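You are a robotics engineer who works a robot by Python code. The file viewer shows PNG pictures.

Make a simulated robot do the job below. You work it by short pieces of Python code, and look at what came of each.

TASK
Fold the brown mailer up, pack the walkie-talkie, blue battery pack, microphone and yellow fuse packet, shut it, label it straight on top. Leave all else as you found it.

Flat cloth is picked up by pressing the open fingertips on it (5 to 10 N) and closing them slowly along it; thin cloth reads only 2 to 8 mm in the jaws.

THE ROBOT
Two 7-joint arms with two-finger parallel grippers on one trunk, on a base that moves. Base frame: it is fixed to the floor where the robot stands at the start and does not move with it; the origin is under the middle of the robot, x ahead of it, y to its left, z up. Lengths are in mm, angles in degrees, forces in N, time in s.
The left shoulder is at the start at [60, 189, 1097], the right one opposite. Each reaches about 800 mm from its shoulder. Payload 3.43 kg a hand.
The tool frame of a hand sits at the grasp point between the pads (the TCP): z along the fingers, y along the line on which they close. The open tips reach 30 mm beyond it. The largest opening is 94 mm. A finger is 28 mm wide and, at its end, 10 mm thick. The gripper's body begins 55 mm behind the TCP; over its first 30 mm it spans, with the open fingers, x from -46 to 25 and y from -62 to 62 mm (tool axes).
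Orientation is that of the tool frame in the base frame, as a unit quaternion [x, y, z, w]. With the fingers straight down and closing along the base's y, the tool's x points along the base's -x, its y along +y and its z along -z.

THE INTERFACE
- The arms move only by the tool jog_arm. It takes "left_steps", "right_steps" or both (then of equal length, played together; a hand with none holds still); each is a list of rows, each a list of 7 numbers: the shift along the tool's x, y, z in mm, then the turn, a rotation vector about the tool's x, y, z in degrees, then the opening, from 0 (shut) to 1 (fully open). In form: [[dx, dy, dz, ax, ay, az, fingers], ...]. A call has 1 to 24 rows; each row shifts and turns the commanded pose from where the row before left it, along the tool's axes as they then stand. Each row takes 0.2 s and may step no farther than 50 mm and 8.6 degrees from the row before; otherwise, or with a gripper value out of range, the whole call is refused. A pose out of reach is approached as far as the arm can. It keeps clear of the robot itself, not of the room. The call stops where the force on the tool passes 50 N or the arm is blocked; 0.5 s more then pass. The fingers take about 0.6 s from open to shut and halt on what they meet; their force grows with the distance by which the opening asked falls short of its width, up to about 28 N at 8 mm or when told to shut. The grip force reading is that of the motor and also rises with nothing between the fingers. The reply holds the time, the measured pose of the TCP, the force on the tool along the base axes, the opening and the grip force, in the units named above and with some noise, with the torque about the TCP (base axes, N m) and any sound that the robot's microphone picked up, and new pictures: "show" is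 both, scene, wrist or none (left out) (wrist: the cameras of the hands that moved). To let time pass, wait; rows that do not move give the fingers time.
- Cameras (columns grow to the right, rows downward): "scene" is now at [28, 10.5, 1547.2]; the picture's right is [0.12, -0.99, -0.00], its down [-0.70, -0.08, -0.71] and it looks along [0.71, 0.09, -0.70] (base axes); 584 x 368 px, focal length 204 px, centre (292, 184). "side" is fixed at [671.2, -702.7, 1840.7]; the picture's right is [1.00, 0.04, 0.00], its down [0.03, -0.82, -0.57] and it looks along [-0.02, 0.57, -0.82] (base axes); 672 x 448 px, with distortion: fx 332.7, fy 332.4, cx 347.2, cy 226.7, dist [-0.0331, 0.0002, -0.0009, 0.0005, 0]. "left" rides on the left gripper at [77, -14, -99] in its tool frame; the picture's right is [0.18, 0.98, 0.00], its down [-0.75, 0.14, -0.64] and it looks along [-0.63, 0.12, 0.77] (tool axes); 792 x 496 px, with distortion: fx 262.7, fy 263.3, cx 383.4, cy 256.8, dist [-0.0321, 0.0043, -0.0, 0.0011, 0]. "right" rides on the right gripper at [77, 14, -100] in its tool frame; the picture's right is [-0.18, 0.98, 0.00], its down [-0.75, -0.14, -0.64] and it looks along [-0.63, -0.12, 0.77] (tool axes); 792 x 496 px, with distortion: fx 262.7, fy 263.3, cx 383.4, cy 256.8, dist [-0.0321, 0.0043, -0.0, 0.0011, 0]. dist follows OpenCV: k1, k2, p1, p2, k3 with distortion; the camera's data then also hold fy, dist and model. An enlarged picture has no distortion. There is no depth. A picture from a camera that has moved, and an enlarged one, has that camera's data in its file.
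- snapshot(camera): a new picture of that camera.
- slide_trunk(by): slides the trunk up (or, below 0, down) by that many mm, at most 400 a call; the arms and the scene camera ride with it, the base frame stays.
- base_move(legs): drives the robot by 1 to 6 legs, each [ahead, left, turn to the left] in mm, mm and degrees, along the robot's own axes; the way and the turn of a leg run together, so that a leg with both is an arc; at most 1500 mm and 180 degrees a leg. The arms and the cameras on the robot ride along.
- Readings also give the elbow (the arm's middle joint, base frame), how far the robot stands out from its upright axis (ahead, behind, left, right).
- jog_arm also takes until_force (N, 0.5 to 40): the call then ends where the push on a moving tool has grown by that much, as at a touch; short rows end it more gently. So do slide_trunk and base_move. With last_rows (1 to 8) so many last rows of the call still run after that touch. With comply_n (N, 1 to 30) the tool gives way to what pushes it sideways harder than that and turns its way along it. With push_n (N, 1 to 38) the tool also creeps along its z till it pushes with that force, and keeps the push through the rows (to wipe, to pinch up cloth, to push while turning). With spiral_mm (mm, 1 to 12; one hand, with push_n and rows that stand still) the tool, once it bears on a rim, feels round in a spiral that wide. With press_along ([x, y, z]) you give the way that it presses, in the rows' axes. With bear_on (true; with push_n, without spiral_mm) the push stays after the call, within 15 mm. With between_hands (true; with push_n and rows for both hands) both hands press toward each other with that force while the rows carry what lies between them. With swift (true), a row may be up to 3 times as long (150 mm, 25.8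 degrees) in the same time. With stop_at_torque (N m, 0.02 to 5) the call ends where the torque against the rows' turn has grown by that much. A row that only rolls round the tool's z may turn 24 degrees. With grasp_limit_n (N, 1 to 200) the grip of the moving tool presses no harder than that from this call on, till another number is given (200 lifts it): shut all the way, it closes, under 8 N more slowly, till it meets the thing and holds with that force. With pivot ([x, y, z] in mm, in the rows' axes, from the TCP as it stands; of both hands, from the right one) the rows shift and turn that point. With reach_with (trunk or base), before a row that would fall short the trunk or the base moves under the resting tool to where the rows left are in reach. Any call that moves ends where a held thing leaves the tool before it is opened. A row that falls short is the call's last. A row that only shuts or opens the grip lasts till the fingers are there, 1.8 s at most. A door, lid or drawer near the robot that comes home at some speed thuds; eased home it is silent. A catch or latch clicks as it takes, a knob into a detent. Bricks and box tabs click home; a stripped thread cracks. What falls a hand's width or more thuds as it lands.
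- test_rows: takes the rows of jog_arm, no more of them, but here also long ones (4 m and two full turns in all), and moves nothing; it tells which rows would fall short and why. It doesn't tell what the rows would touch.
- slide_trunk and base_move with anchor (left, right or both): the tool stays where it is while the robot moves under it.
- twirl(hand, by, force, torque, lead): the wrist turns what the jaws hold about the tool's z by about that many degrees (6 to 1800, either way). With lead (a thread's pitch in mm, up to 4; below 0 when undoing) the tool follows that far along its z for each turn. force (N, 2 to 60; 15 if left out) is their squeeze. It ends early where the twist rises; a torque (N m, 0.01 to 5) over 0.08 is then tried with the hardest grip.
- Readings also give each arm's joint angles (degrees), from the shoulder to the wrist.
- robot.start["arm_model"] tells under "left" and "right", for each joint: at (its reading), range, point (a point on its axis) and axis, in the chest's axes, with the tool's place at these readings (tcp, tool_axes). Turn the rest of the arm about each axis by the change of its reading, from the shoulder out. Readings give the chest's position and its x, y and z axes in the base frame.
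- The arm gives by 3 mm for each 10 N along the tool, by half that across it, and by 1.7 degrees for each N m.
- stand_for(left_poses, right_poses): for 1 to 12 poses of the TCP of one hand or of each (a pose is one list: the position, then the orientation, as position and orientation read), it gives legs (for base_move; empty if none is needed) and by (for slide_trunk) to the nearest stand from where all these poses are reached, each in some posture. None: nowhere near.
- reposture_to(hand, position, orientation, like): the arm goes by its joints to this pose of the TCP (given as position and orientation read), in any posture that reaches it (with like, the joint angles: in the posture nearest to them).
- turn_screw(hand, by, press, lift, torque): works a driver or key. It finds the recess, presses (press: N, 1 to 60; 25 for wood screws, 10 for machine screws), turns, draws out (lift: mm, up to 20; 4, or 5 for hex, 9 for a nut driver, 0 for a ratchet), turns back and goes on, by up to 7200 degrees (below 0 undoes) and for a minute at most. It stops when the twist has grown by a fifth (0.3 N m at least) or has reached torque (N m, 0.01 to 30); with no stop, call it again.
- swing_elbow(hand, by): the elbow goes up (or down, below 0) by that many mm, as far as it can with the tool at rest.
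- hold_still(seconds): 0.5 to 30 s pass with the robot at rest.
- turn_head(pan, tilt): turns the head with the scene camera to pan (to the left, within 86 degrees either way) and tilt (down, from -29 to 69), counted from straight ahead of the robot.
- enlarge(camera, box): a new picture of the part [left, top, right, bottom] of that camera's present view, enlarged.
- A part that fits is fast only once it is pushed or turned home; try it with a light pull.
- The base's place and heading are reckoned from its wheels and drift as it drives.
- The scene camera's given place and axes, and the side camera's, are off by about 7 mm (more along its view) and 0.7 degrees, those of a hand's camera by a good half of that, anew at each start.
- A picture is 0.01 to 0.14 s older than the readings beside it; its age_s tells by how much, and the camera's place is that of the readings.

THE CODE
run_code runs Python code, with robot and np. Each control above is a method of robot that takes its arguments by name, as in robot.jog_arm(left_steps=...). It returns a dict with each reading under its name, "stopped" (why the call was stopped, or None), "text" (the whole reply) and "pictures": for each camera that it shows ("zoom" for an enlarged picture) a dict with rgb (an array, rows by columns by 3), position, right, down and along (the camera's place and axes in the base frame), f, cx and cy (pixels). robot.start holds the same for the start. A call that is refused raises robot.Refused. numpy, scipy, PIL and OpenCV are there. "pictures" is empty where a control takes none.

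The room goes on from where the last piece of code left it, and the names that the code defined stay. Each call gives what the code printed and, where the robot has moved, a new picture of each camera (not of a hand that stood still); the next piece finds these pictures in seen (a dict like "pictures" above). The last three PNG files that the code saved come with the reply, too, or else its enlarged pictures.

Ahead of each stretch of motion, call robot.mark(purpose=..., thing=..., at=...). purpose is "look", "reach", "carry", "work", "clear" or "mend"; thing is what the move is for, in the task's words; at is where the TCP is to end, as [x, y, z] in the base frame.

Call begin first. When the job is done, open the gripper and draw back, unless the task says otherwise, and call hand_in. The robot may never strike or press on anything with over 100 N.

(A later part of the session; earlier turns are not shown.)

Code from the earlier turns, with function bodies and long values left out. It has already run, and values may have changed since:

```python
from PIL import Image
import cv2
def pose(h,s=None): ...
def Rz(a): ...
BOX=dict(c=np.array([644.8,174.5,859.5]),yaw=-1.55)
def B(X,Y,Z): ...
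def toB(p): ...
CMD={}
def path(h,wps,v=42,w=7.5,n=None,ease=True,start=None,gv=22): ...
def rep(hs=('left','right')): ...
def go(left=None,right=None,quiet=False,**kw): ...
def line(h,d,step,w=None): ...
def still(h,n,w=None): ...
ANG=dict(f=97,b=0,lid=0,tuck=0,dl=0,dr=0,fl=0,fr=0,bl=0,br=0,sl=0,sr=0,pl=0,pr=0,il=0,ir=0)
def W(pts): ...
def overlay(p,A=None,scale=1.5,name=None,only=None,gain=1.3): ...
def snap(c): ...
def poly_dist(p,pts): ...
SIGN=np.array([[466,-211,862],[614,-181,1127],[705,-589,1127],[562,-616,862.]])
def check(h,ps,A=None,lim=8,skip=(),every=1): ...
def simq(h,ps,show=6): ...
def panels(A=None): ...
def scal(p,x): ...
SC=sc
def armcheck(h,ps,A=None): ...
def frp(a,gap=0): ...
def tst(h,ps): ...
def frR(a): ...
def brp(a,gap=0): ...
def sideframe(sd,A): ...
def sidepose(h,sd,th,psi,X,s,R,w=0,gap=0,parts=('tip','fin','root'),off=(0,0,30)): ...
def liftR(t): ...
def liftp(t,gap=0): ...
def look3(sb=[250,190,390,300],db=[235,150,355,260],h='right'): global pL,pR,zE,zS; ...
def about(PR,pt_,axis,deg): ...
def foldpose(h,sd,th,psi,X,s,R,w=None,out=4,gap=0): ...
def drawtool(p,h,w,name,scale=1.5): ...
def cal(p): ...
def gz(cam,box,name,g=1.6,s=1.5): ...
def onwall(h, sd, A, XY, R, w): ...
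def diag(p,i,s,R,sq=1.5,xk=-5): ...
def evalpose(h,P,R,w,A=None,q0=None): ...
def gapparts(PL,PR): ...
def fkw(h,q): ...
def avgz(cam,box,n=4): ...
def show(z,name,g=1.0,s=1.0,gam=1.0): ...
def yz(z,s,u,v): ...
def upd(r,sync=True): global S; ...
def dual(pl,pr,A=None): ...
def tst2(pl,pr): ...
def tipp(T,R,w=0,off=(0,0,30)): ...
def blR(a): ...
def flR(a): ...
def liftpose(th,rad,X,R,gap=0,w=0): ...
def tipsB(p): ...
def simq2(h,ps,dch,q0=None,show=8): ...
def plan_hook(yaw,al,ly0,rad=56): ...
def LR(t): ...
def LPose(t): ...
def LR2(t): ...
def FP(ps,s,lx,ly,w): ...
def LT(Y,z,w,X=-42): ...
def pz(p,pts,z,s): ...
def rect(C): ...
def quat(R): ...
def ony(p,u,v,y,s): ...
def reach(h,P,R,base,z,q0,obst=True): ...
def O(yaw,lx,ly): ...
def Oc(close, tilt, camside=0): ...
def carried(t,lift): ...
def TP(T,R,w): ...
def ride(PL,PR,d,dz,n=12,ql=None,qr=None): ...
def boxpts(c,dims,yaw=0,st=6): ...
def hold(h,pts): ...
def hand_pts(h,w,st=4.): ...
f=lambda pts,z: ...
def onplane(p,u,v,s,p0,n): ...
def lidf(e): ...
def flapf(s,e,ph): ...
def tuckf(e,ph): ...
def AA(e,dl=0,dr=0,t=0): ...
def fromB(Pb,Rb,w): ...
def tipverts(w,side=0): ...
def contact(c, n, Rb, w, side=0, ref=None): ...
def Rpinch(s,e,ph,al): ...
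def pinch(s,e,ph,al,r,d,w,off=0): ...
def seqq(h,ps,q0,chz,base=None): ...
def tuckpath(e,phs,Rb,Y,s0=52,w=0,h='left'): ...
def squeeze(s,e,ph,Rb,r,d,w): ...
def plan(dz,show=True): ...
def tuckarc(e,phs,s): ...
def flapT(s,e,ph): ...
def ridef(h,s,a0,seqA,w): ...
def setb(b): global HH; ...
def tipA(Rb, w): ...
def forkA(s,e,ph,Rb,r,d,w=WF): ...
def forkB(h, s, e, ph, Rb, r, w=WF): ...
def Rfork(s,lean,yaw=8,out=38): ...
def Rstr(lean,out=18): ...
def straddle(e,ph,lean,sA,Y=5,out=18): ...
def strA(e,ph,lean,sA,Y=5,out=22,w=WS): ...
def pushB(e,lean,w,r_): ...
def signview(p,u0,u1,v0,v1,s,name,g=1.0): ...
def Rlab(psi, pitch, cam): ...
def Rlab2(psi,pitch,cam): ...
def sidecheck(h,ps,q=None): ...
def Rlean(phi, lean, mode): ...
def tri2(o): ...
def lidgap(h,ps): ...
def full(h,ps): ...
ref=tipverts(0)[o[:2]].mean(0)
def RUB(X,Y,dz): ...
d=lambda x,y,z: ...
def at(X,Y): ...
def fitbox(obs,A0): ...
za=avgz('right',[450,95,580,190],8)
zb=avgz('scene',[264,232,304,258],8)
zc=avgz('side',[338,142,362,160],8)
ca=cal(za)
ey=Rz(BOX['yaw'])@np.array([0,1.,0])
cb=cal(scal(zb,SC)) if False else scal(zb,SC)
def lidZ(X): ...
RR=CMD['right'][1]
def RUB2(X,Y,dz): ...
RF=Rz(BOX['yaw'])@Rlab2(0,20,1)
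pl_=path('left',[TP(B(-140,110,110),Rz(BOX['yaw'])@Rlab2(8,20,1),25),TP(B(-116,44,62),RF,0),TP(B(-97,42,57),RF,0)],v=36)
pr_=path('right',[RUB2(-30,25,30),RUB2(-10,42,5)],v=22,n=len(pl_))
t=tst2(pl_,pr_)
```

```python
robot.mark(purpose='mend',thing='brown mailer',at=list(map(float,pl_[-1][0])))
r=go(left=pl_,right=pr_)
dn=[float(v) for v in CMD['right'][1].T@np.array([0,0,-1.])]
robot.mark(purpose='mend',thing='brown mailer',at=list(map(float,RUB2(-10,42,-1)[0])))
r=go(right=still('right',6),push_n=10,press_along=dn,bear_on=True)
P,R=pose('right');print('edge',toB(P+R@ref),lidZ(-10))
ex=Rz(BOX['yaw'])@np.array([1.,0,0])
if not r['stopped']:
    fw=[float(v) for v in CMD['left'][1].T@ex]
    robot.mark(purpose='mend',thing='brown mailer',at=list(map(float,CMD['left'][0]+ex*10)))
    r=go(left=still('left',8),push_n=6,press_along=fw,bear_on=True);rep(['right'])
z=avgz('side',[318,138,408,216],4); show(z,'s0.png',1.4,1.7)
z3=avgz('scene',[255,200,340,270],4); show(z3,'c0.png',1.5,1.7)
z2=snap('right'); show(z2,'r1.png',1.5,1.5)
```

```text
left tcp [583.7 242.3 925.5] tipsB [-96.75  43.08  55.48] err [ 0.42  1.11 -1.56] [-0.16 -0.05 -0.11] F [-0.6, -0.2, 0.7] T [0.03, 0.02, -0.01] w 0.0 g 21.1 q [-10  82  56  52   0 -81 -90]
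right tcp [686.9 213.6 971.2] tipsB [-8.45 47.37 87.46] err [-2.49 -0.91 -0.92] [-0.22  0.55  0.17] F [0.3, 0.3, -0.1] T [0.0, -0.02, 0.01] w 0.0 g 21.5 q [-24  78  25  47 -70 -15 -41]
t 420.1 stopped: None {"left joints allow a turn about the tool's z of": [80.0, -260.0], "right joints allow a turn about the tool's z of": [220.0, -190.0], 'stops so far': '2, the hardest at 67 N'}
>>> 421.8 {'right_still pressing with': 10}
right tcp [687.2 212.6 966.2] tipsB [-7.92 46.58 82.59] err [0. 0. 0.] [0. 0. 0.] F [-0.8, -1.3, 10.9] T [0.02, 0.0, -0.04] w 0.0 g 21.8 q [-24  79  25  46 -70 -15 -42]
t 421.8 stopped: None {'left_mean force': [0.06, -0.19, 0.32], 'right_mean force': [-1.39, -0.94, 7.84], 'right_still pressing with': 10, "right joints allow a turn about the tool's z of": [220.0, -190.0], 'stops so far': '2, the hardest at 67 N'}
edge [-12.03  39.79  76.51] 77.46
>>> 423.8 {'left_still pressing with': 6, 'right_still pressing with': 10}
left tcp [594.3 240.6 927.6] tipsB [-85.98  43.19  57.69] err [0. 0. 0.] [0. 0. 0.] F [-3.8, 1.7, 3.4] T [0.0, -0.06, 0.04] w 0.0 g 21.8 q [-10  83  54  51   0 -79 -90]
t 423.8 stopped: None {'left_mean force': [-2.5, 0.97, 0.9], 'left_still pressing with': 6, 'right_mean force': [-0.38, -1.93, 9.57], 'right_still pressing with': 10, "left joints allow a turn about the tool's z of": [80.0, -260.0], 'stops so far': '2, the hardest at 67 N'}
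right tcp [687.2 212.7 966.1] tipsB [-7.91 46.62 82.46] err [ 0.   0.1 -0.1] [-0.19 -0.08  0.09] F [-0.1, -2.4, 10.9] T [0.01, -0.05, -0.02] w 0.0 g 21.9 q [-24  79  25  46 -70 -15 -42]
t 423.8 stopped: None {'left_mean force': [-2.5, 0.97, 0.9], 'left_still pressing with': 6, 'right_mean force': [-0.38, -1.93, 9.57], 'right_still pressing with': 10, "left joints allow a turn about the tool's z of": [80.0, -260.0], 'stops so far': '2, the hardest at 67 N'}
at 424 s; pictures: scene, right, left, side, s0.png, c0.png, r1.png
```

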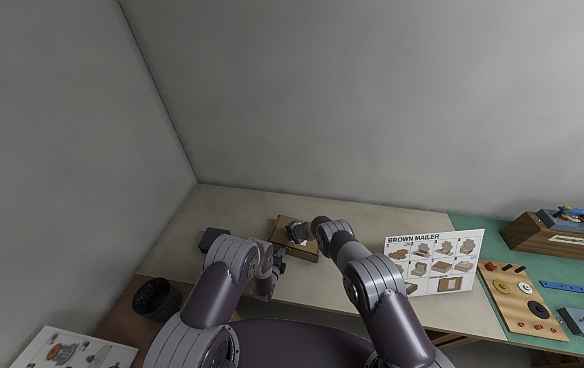

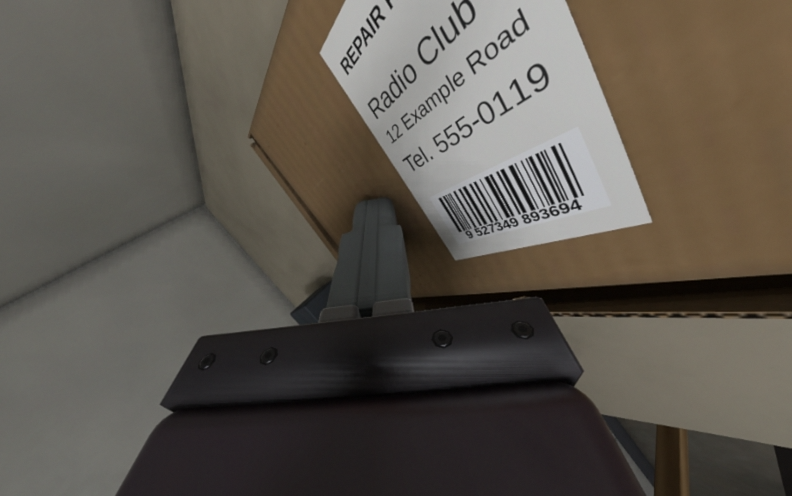

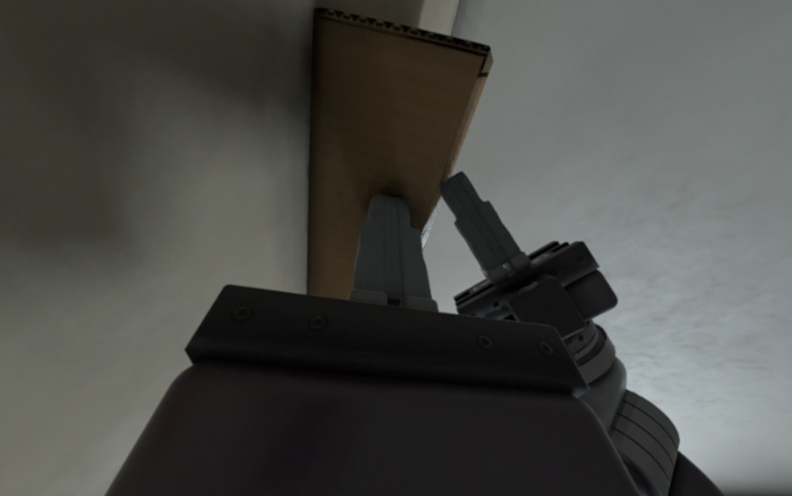

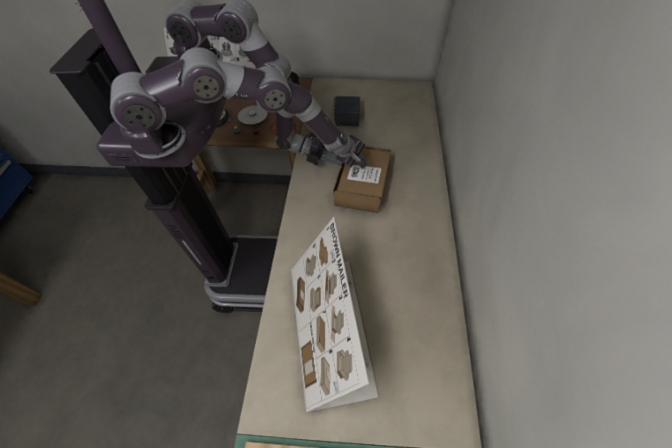

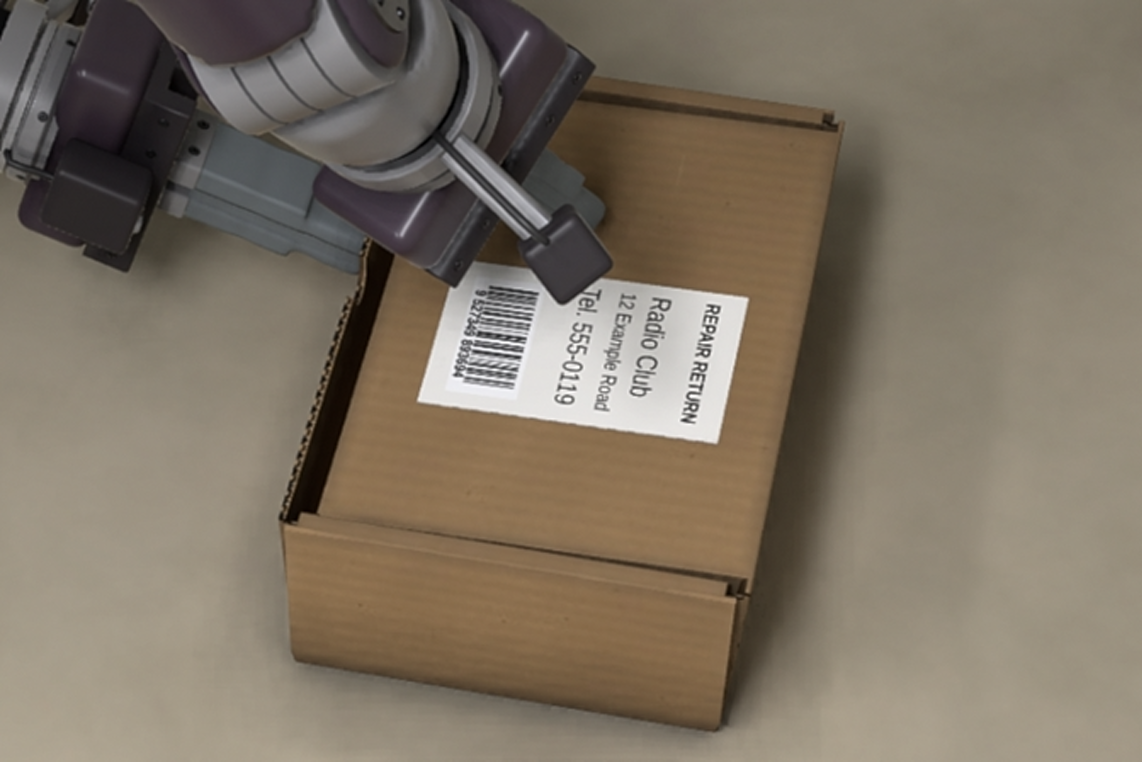

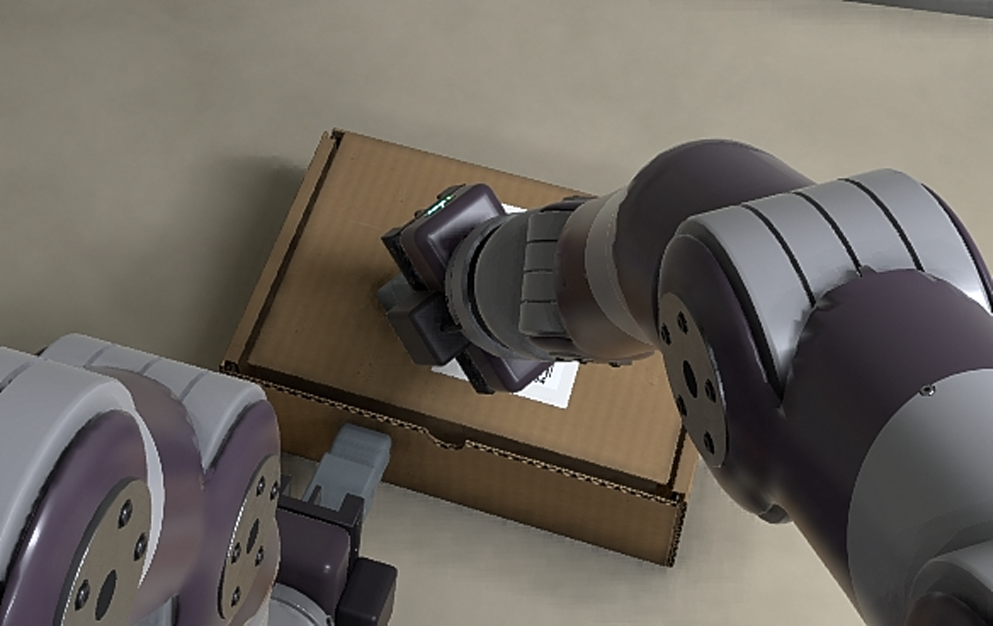

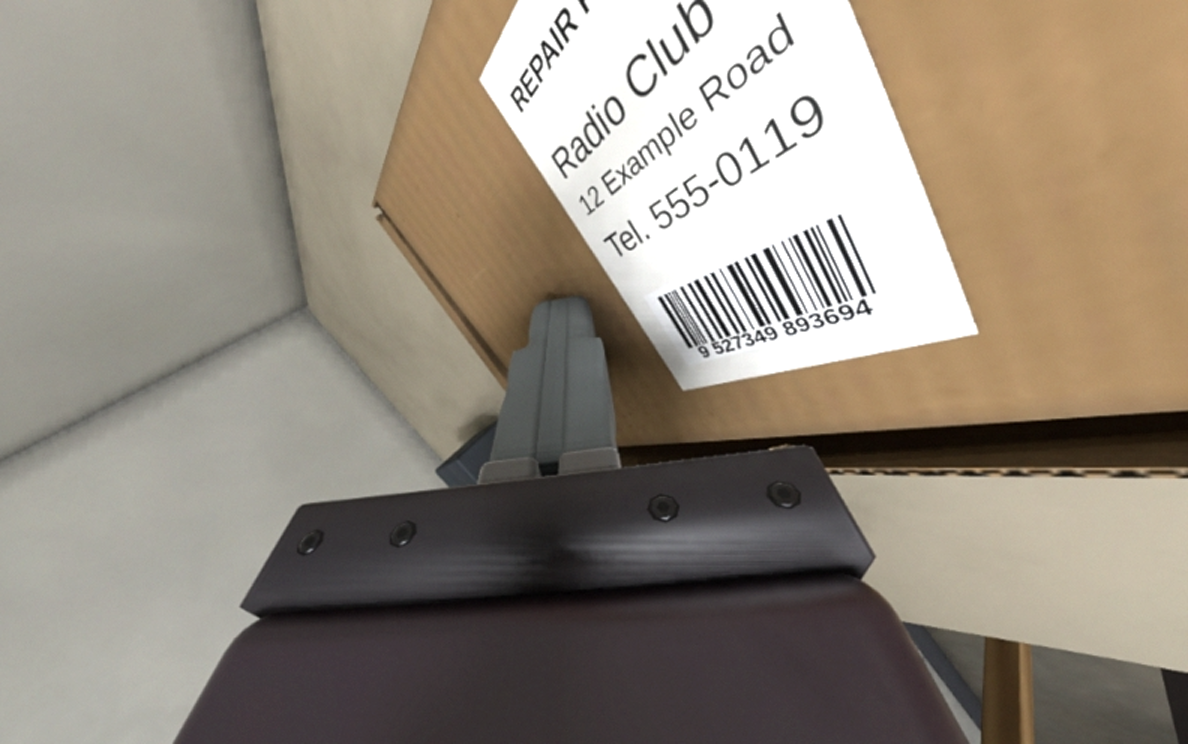

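```python
CMD['right']=pose('right')
ps=line('right',Rz(BOX['yaw'])@np.array([-13,0,-0.5]),2.6);ps=ps+[ps[-1]]*3
t=full('right',ps);print(t[:100])
dn=[float(v) for v in CMD['right'][1].T@np.array([0,0,-1.])]
robot.mark(purpose='mend',thing='brown mailer',at=list(map(float,ps[-1][0])))
r=go(right=ps,push_n=10,press_along=dn,bear_on=True);rep(['left'])
P,R=pose('right');print('edge',toB(P+R@ref))
z=avgz('side',[318,138,408,216],4); show(z,'s0.png',1.4,1.7)
z3=avgz('scene',[255,200,340,270],4); show(z3,'c0.png',1.5,1.7)
z2=snap('right'); show(z2,'r1.png',1.5,1.5)
```

```text
every row is in reach
>>> 425.9 {'left_still pressing with': 6, 'right_still pressing with': 10}
right tcp [679.1 214.  967. ] tipsB [-15.79  46.55  83.51] err [0. 0. 0.] [0. 0. 0.] F [8.9, -2.9, 11.2] T [-0.03, -0.34, -0.09] w 0.0 g 21.7 q [-24  76  32  43 -64 -14 -47]
t 425.9 stopped: None {'left_mean force': [-4.64, 2.01, 4.02], 'left_still pressing with': 6, 'right_mean force': [8.69, -3.24, 10.01], 'right_still pressing with': 10, "right joints allow a turn about the tool's z of": [230.0, -190.0], 'stops so far': '2, the hardest at 67 N'}
left tcp [597.8 239.8 926. ] tipsB [-82.4   43.02  56.07] err [ 3.5 -0.8 -1.6] [-0.04  0.05  0.07] F [-6.7, 2.2, 4.4] T [-0.06, -0.14, 0.04] w 0.0 g 21.3 q [-10  83  54  51   0 -79 -90]
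t 425.9 stopped: None {'left_mean force': [-4.64, 2.01, 4.02], 'left_still pressing with': 6, 'right_mean force': [8.69, -3.24, 10.01], 'right_still pressing with': 10, "right joints allow a turn about the tool's z of": [230.0, -190.0], 'stops so far': '2, the hardest at 67 N'}
edge [-19.87  39.78  77.38]
at 426 s; pictures: scene, right, left, side, s0.png, c0.png, r1.png
```

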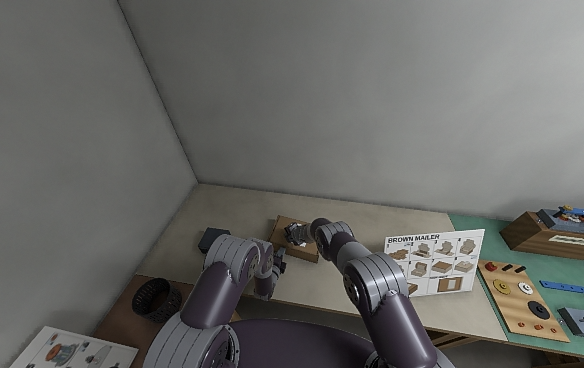

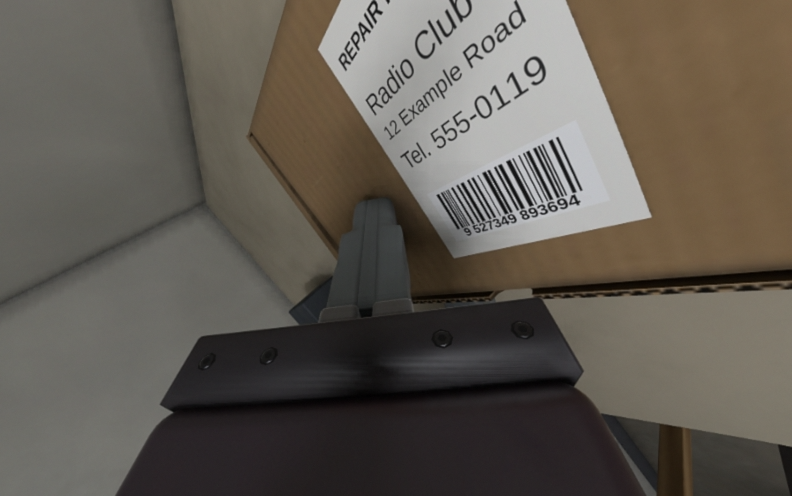

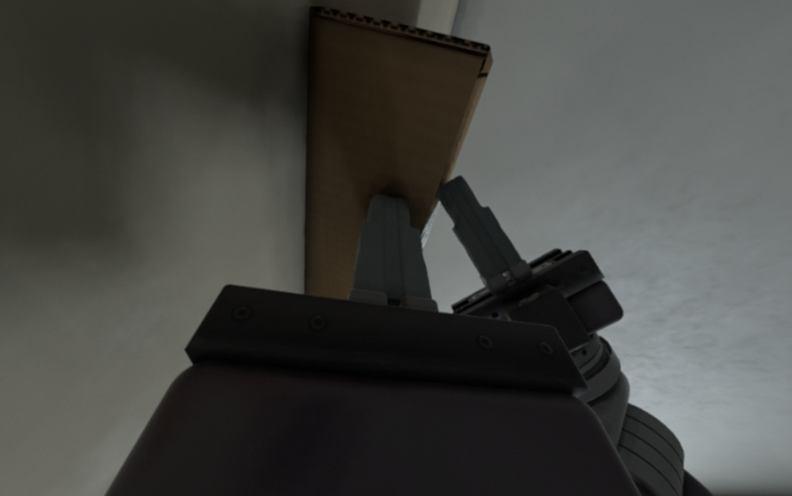

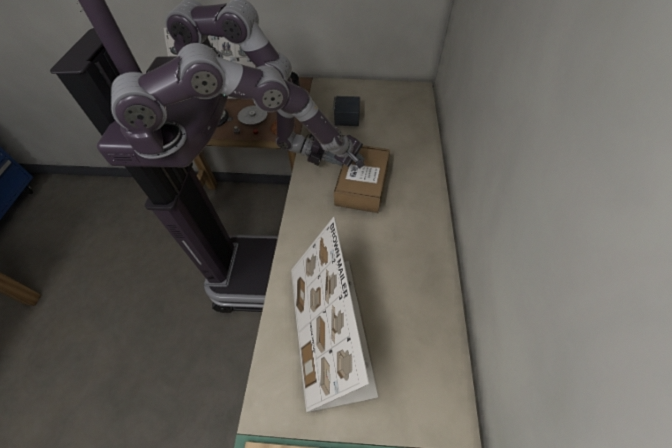

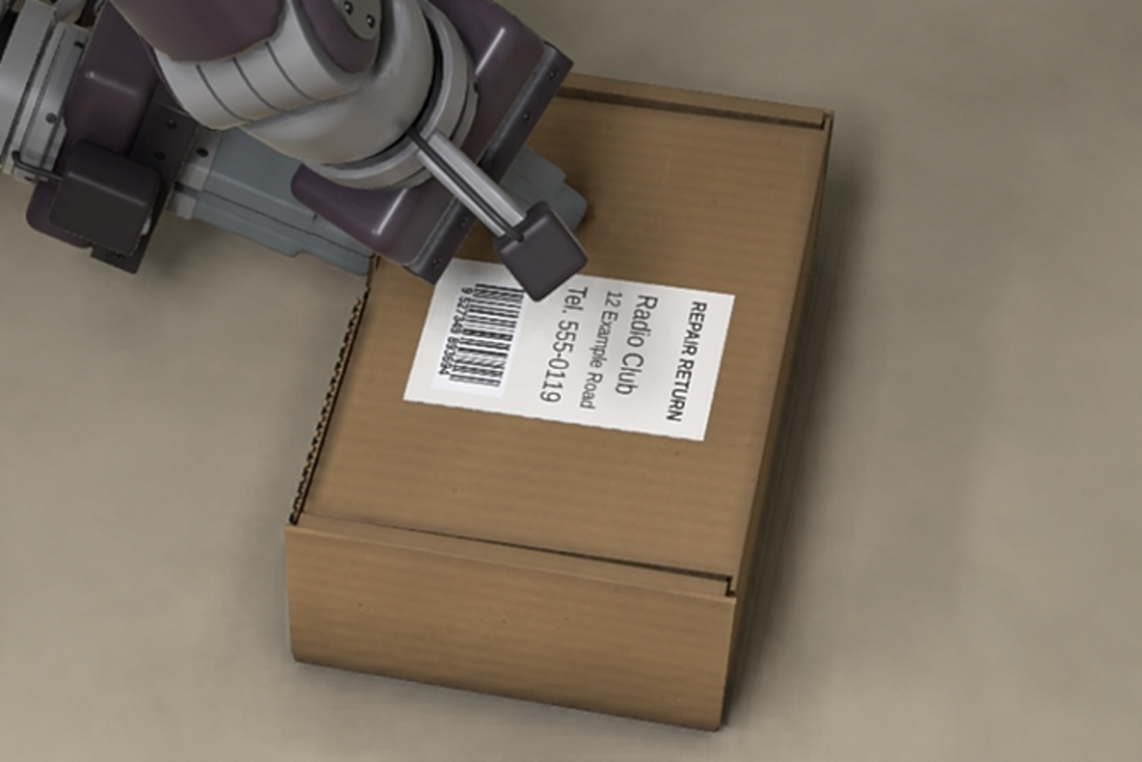

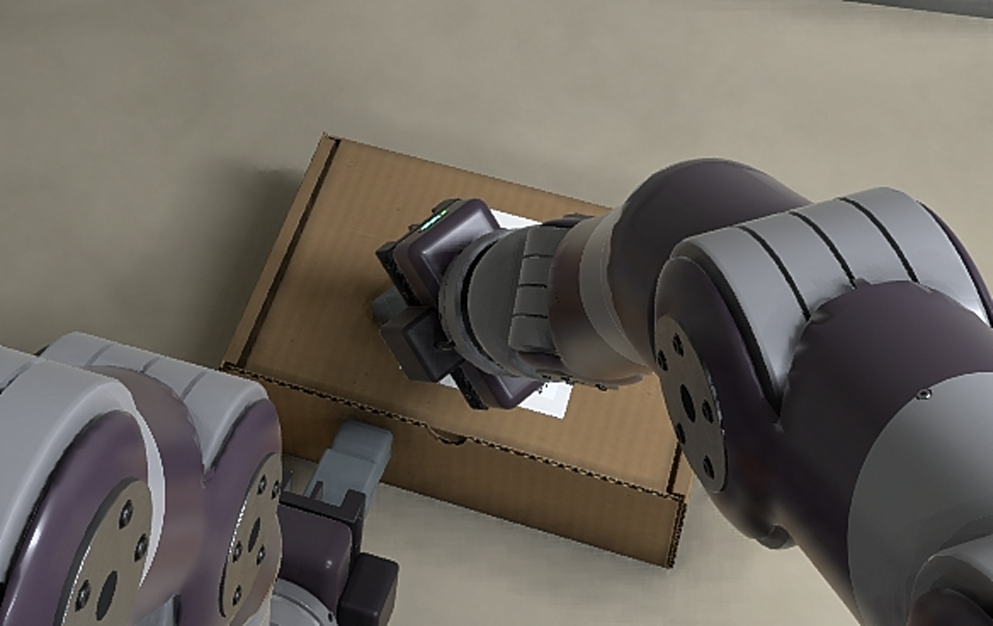

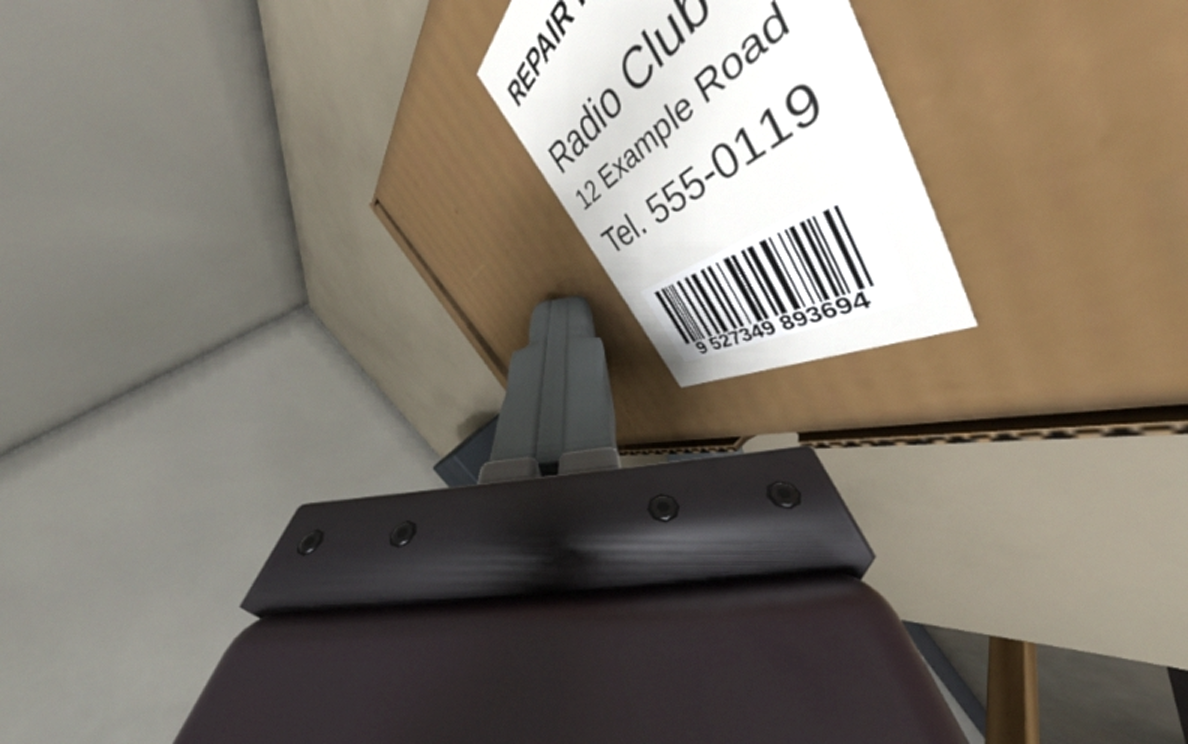

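```python
CMD['left']=pose('left');CMD['right']=pose('right')
PL,RL_=CMD['left'];PR,RR_=CMD['right']
l0=[(PL-ex*a,RL_,0) for a in(2.5,7,16)]
r0=[(PR+np.array(d),RR_,0) for d in[(0.5,0,2.5),(0.5,0,8),(0,0,18)]]
pl_=path('left',[TP(B(-135,70,85),RL_,25),TP([520,370,1030],Rlab2(10,20,1),94)],v=36,start=l0[-1])
pr_=path('right',[TP([660,185,1000],RR_,25),TP([545,40,1085],RR_,94)],v=36,start=r0[-1])
n=max(len(pl_),len(pr_))
pl_=l0+path('left',[TP(B(-135,70,85),RL_,25),TP([520,370,1030],Rlab2(10,20,1),94)],v=36,start=l0[-1],n=n)
pr_=r0+path('right',[TP([660,185,1000],RR_,25),TP([545,40,1085],RR_,94)],v=36,start=r0[-1],n=n)
t=tst2(pl_,pr_);print(len(pl_),t);simq('left',pl_,3);simq('right',pr_,3);dual(pl_,pr_);check('left',pl_[2:],lim=30);check('right',pr_[2:],lim=30);sidecheck('left',pl_)
print(min(poly_dist(np.vstack([p@R.T+P for p in hand_pts('right',w).values()]),SIGN).min() for P,R,w in pr_))
```

```text
13 every row is in reach
    0 [ -9  83  54  51   0 -79 -90   0]
    6 [  0  71  65  64  -6 -90 -93   0]
    12 [   8   53   74   82    3 -100  -92    0]
    max step [3.79 3.78 2.85 3.67 3.55 2.72 1.32] max err 0.0
    0 [-24  75  31  44 -65 -15 -46   0]
    6 [-18  42  61  56 -53 -21 -64   0]
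    12 [ -1   8  75  85 -58 -31 -77   0]
    max step [3.8  9.19 8.13 5.96 3.66 2.22 5.05] max err 0.0
  arms, hands, L-lid, R-lid, R-sign [ 95.  50. 190. 150. 190.] [0 0 0 0 9]
left 11 rows; near: {'f': (7.2, 'tip+', 0), 'lid': (20.9, 'tip+', 0), 'tuck': (19.3, 'tip+', 0)}
right 11 rows; near: {'lid': (18.8, 'tip+', 0)}
{('top', 'hand'): (38, 0)}
112.79305232170995
at 426 s; pictures: scene, side
```

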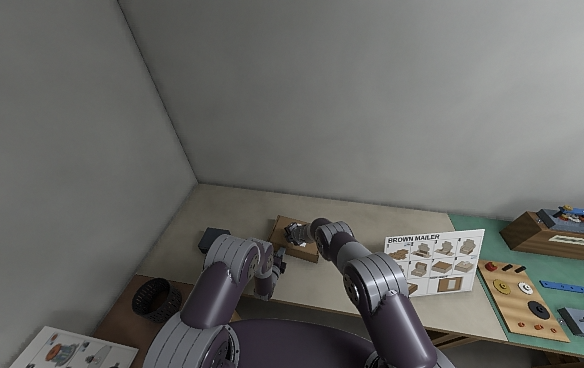

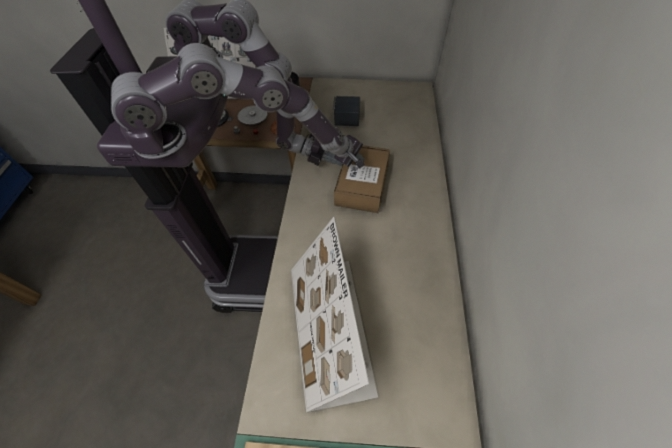

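```python
robot.mark(purpose='clear',thing='brown mailer',at=list(map(float,pr_[-1][0])))
r=go(left=pl_,right=pr_)
z=avgz('side',[318,138,408,216],6); show(z,'s0.png',1.4,1.7)
z3=avgz('scene',[255,200,340,270],6); show(z3,'c0.png',1.5,1.7)
z2=snap('right'); show(z2,'r1.png',1.4,1.5)
```

```text
left tcp [ 493.7  365.  1040.9] tipsB [-207.93  158.8   170.86] err [1.46 0.21 0.8 ] [0.14 0.31 0.06] F [0.7, 0.3, -0.2] T [0.04, 0.0, -0.02] w 93.7 g 0.1 q [  8  52  75  82   3 -99 -92]
right tcp [ 527.9   30.3 1104.2] tipsB [-134.4  -160.16  220.39] err [-4.32  3.54 -4.49] [-0.43  1.02  0.5 ] F [0.4, -0.9, -0.3] T [0.03, -0.02, 0.03] w 94.1 g 0.0 q [ -1   8  76  85 -59 -30 -76]
t 429.1 stopped: None {"left joints allow a turn about the tool's z of": [80.0, -260.0], "right joints allow a turn about the tool's z of": [270.0, -110.0], 'stops so far': '2, the hardest at 67 N'}
at 429 s; pictures: scene, right, left, side, s0.png, c0.png, r1.png
```

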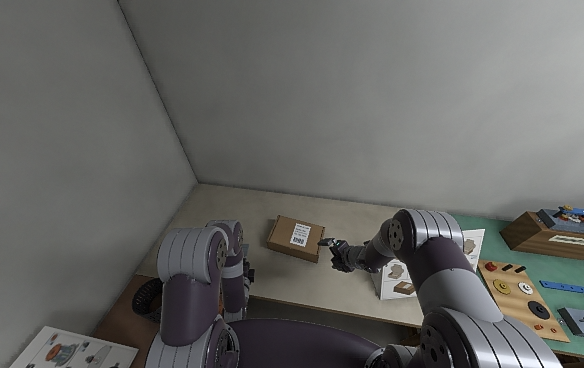

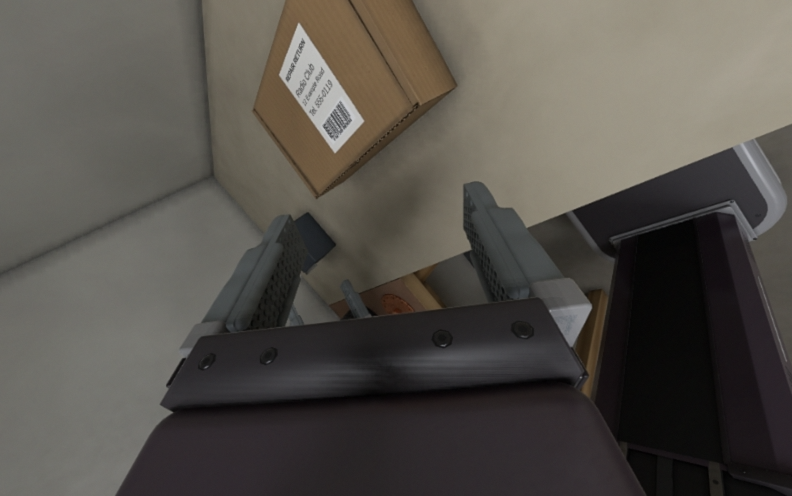

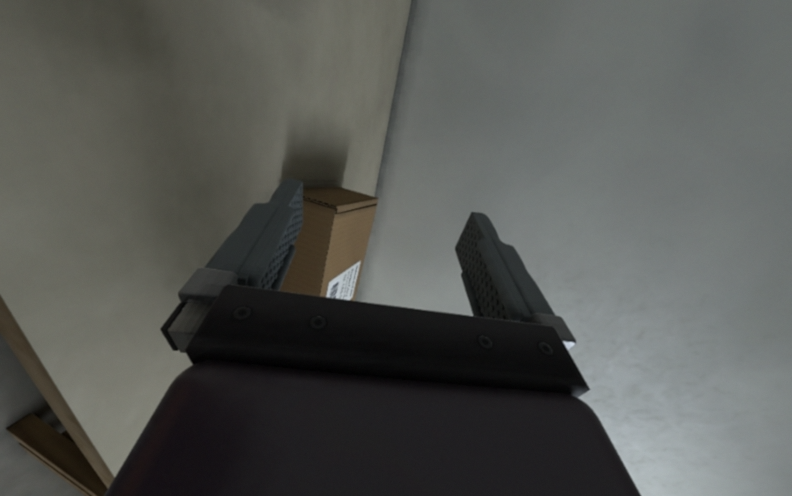

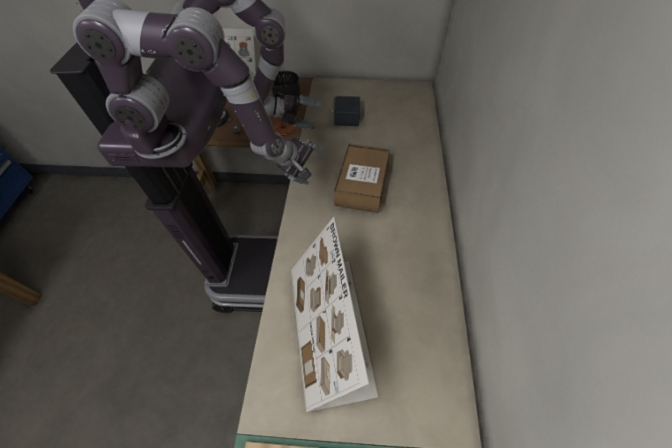

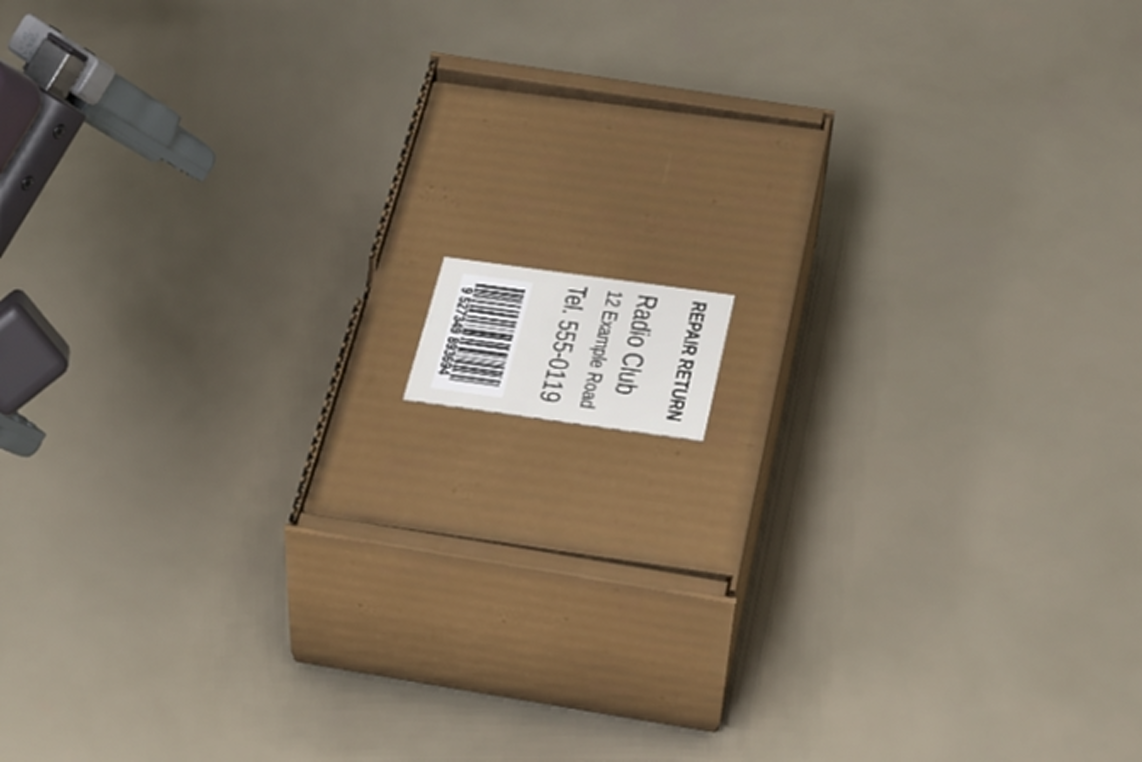

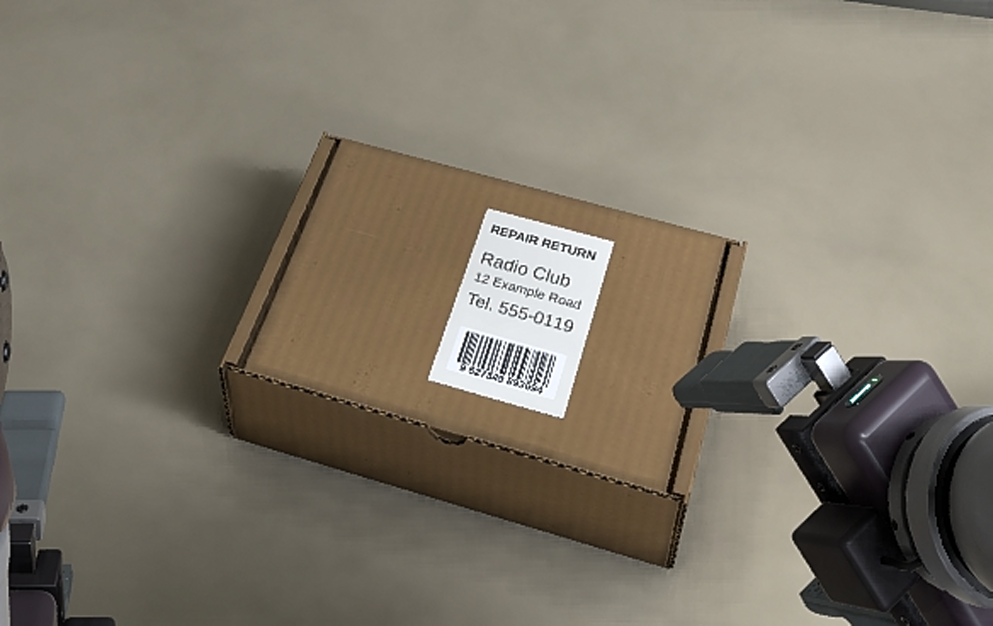

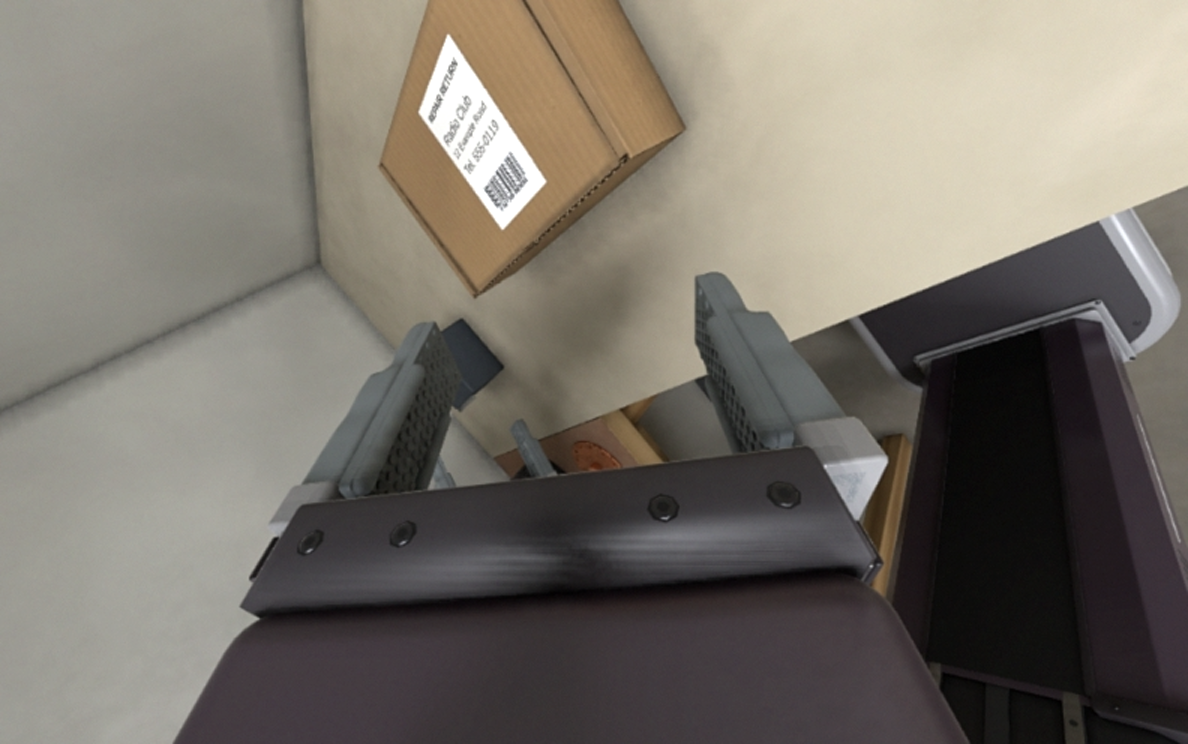

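```python
r=robot.hold_still(seconds=3);upd(r)
zz=avgz('side',[318,138,408,216],6)
print('change in 3 s',np.abs(zz['rgb'][:,160:]-z['rgb'][:,160:]).mean(),np.percentile(np.abs(zz['rgb'][:,160:]-z['rgb'][:,160:]),99.9))
cs=cal(zz);cc=scal(z3,SC)
obs=[('footFR',cs,295,660,1.7),('footBR',cs,718,730,1.7),('sideFR',cs,285,526,1.7),('sideBR',cs,737,597,1.7),('sideFL',cs,431,54,1.7),('sideBL',cs,833,111,1.7),
     ('frontR',cs,289,521,1.7),('frontL',cs,431,62,1.7),('lidFL',cs,432,82,1.7),('lidBL',cs,822,128,1.7)]
x,e=fitbox(obs,ANG);print(x,e)
def lab(p,pts):
    q=np.array([pz(p,[uv],859.8+lidZ(X)+0.6,1.7)[0] for uv,X in pts]);ang=lambda a,b:np.degrees(np.arctan2(*(b-a)[[1,0]]))
    print('long edges',round(ang(q[0],q[1]),2),round(ang(q[3],q[2]),2),'short',round(ang(q[3],q[0])-90,2),round(ang(q[2],q[1])-90,2),'centre',toB(q.mean(0)))
lab(cs,[((444,257),-52),((735,295),62),((703,441),62),((402,400),-52)])
lab(cc,[((428,379),-52),((487,209),62),((614,241),62),((564,418),-52)])
q=pz(cc,[(340,140),(728,241)],941,1.7);print('scene lid back edge',np.degrees(np.arctan2(*(q[0]-q[1])[[1,0]]))-90)
a=robot.start['pictures']['side']['rgb'];b=snap('side')['rgb']
Image.fromarray(cv2.resize(np.vstack([np.clip(a*1.4,0,255),np.clip(b*1.4,0,255)]).astype(np.uint8),None,fx=1.5,fy=1.5,interpolation=cv2.INTER_CUBIC)).save('cmp.png')
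```

```text
change in 3 s 0.35655018639942954 1.5
[697.49 178.79  -9.7   90.24  91.27  90.65] [0.77 0.58 0.45 0.58 0.5  0.31 0.55 0.54 0.22 0.23]
long edges -10.66 -10.51 short -9.93 -9.89 centre [  0.19 -19.67  78.72]
long edges -10.46 -10.21 short -10.17 -9.33 centre [  2.78 -18.53  78.72]
scene lid back edge -10.08393479917676
at 432 s; pictures: scene, side, cmp.png
```

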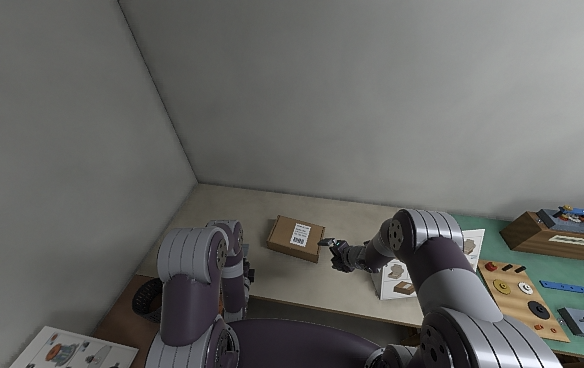

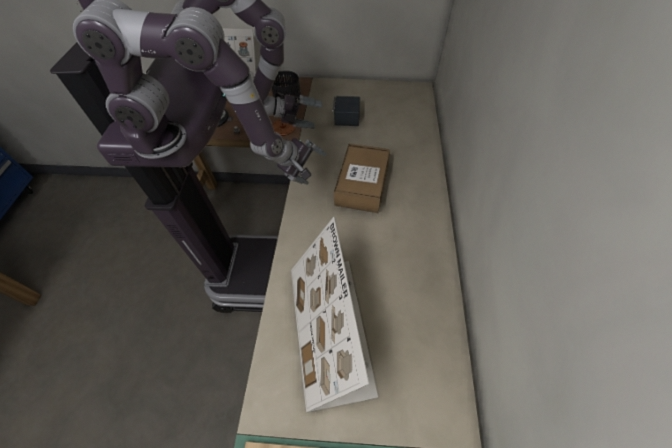

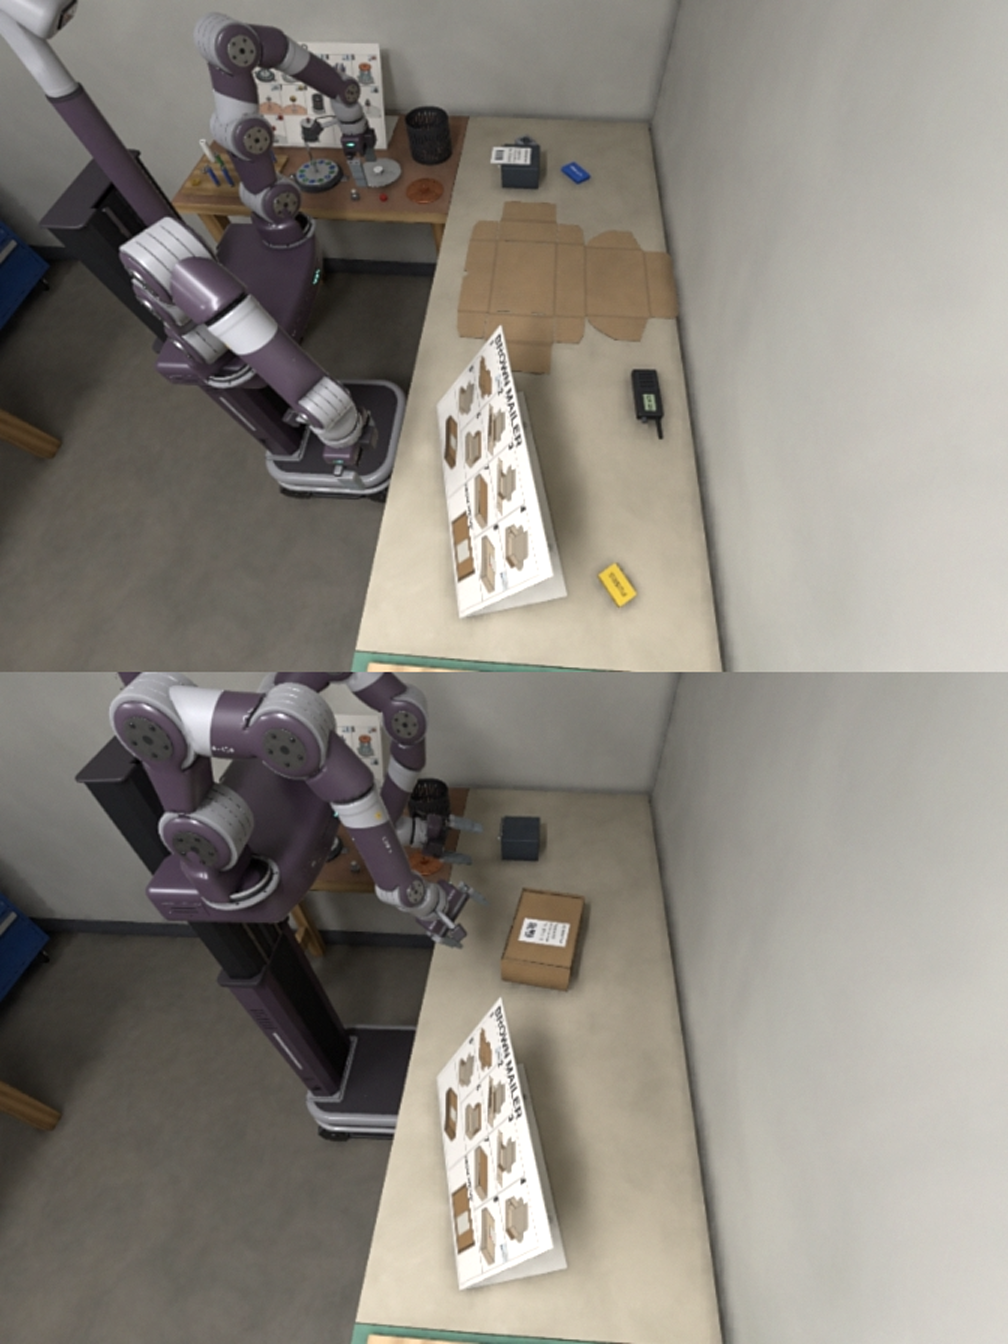

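Request:
hand_in()

```text
Handed in.
```

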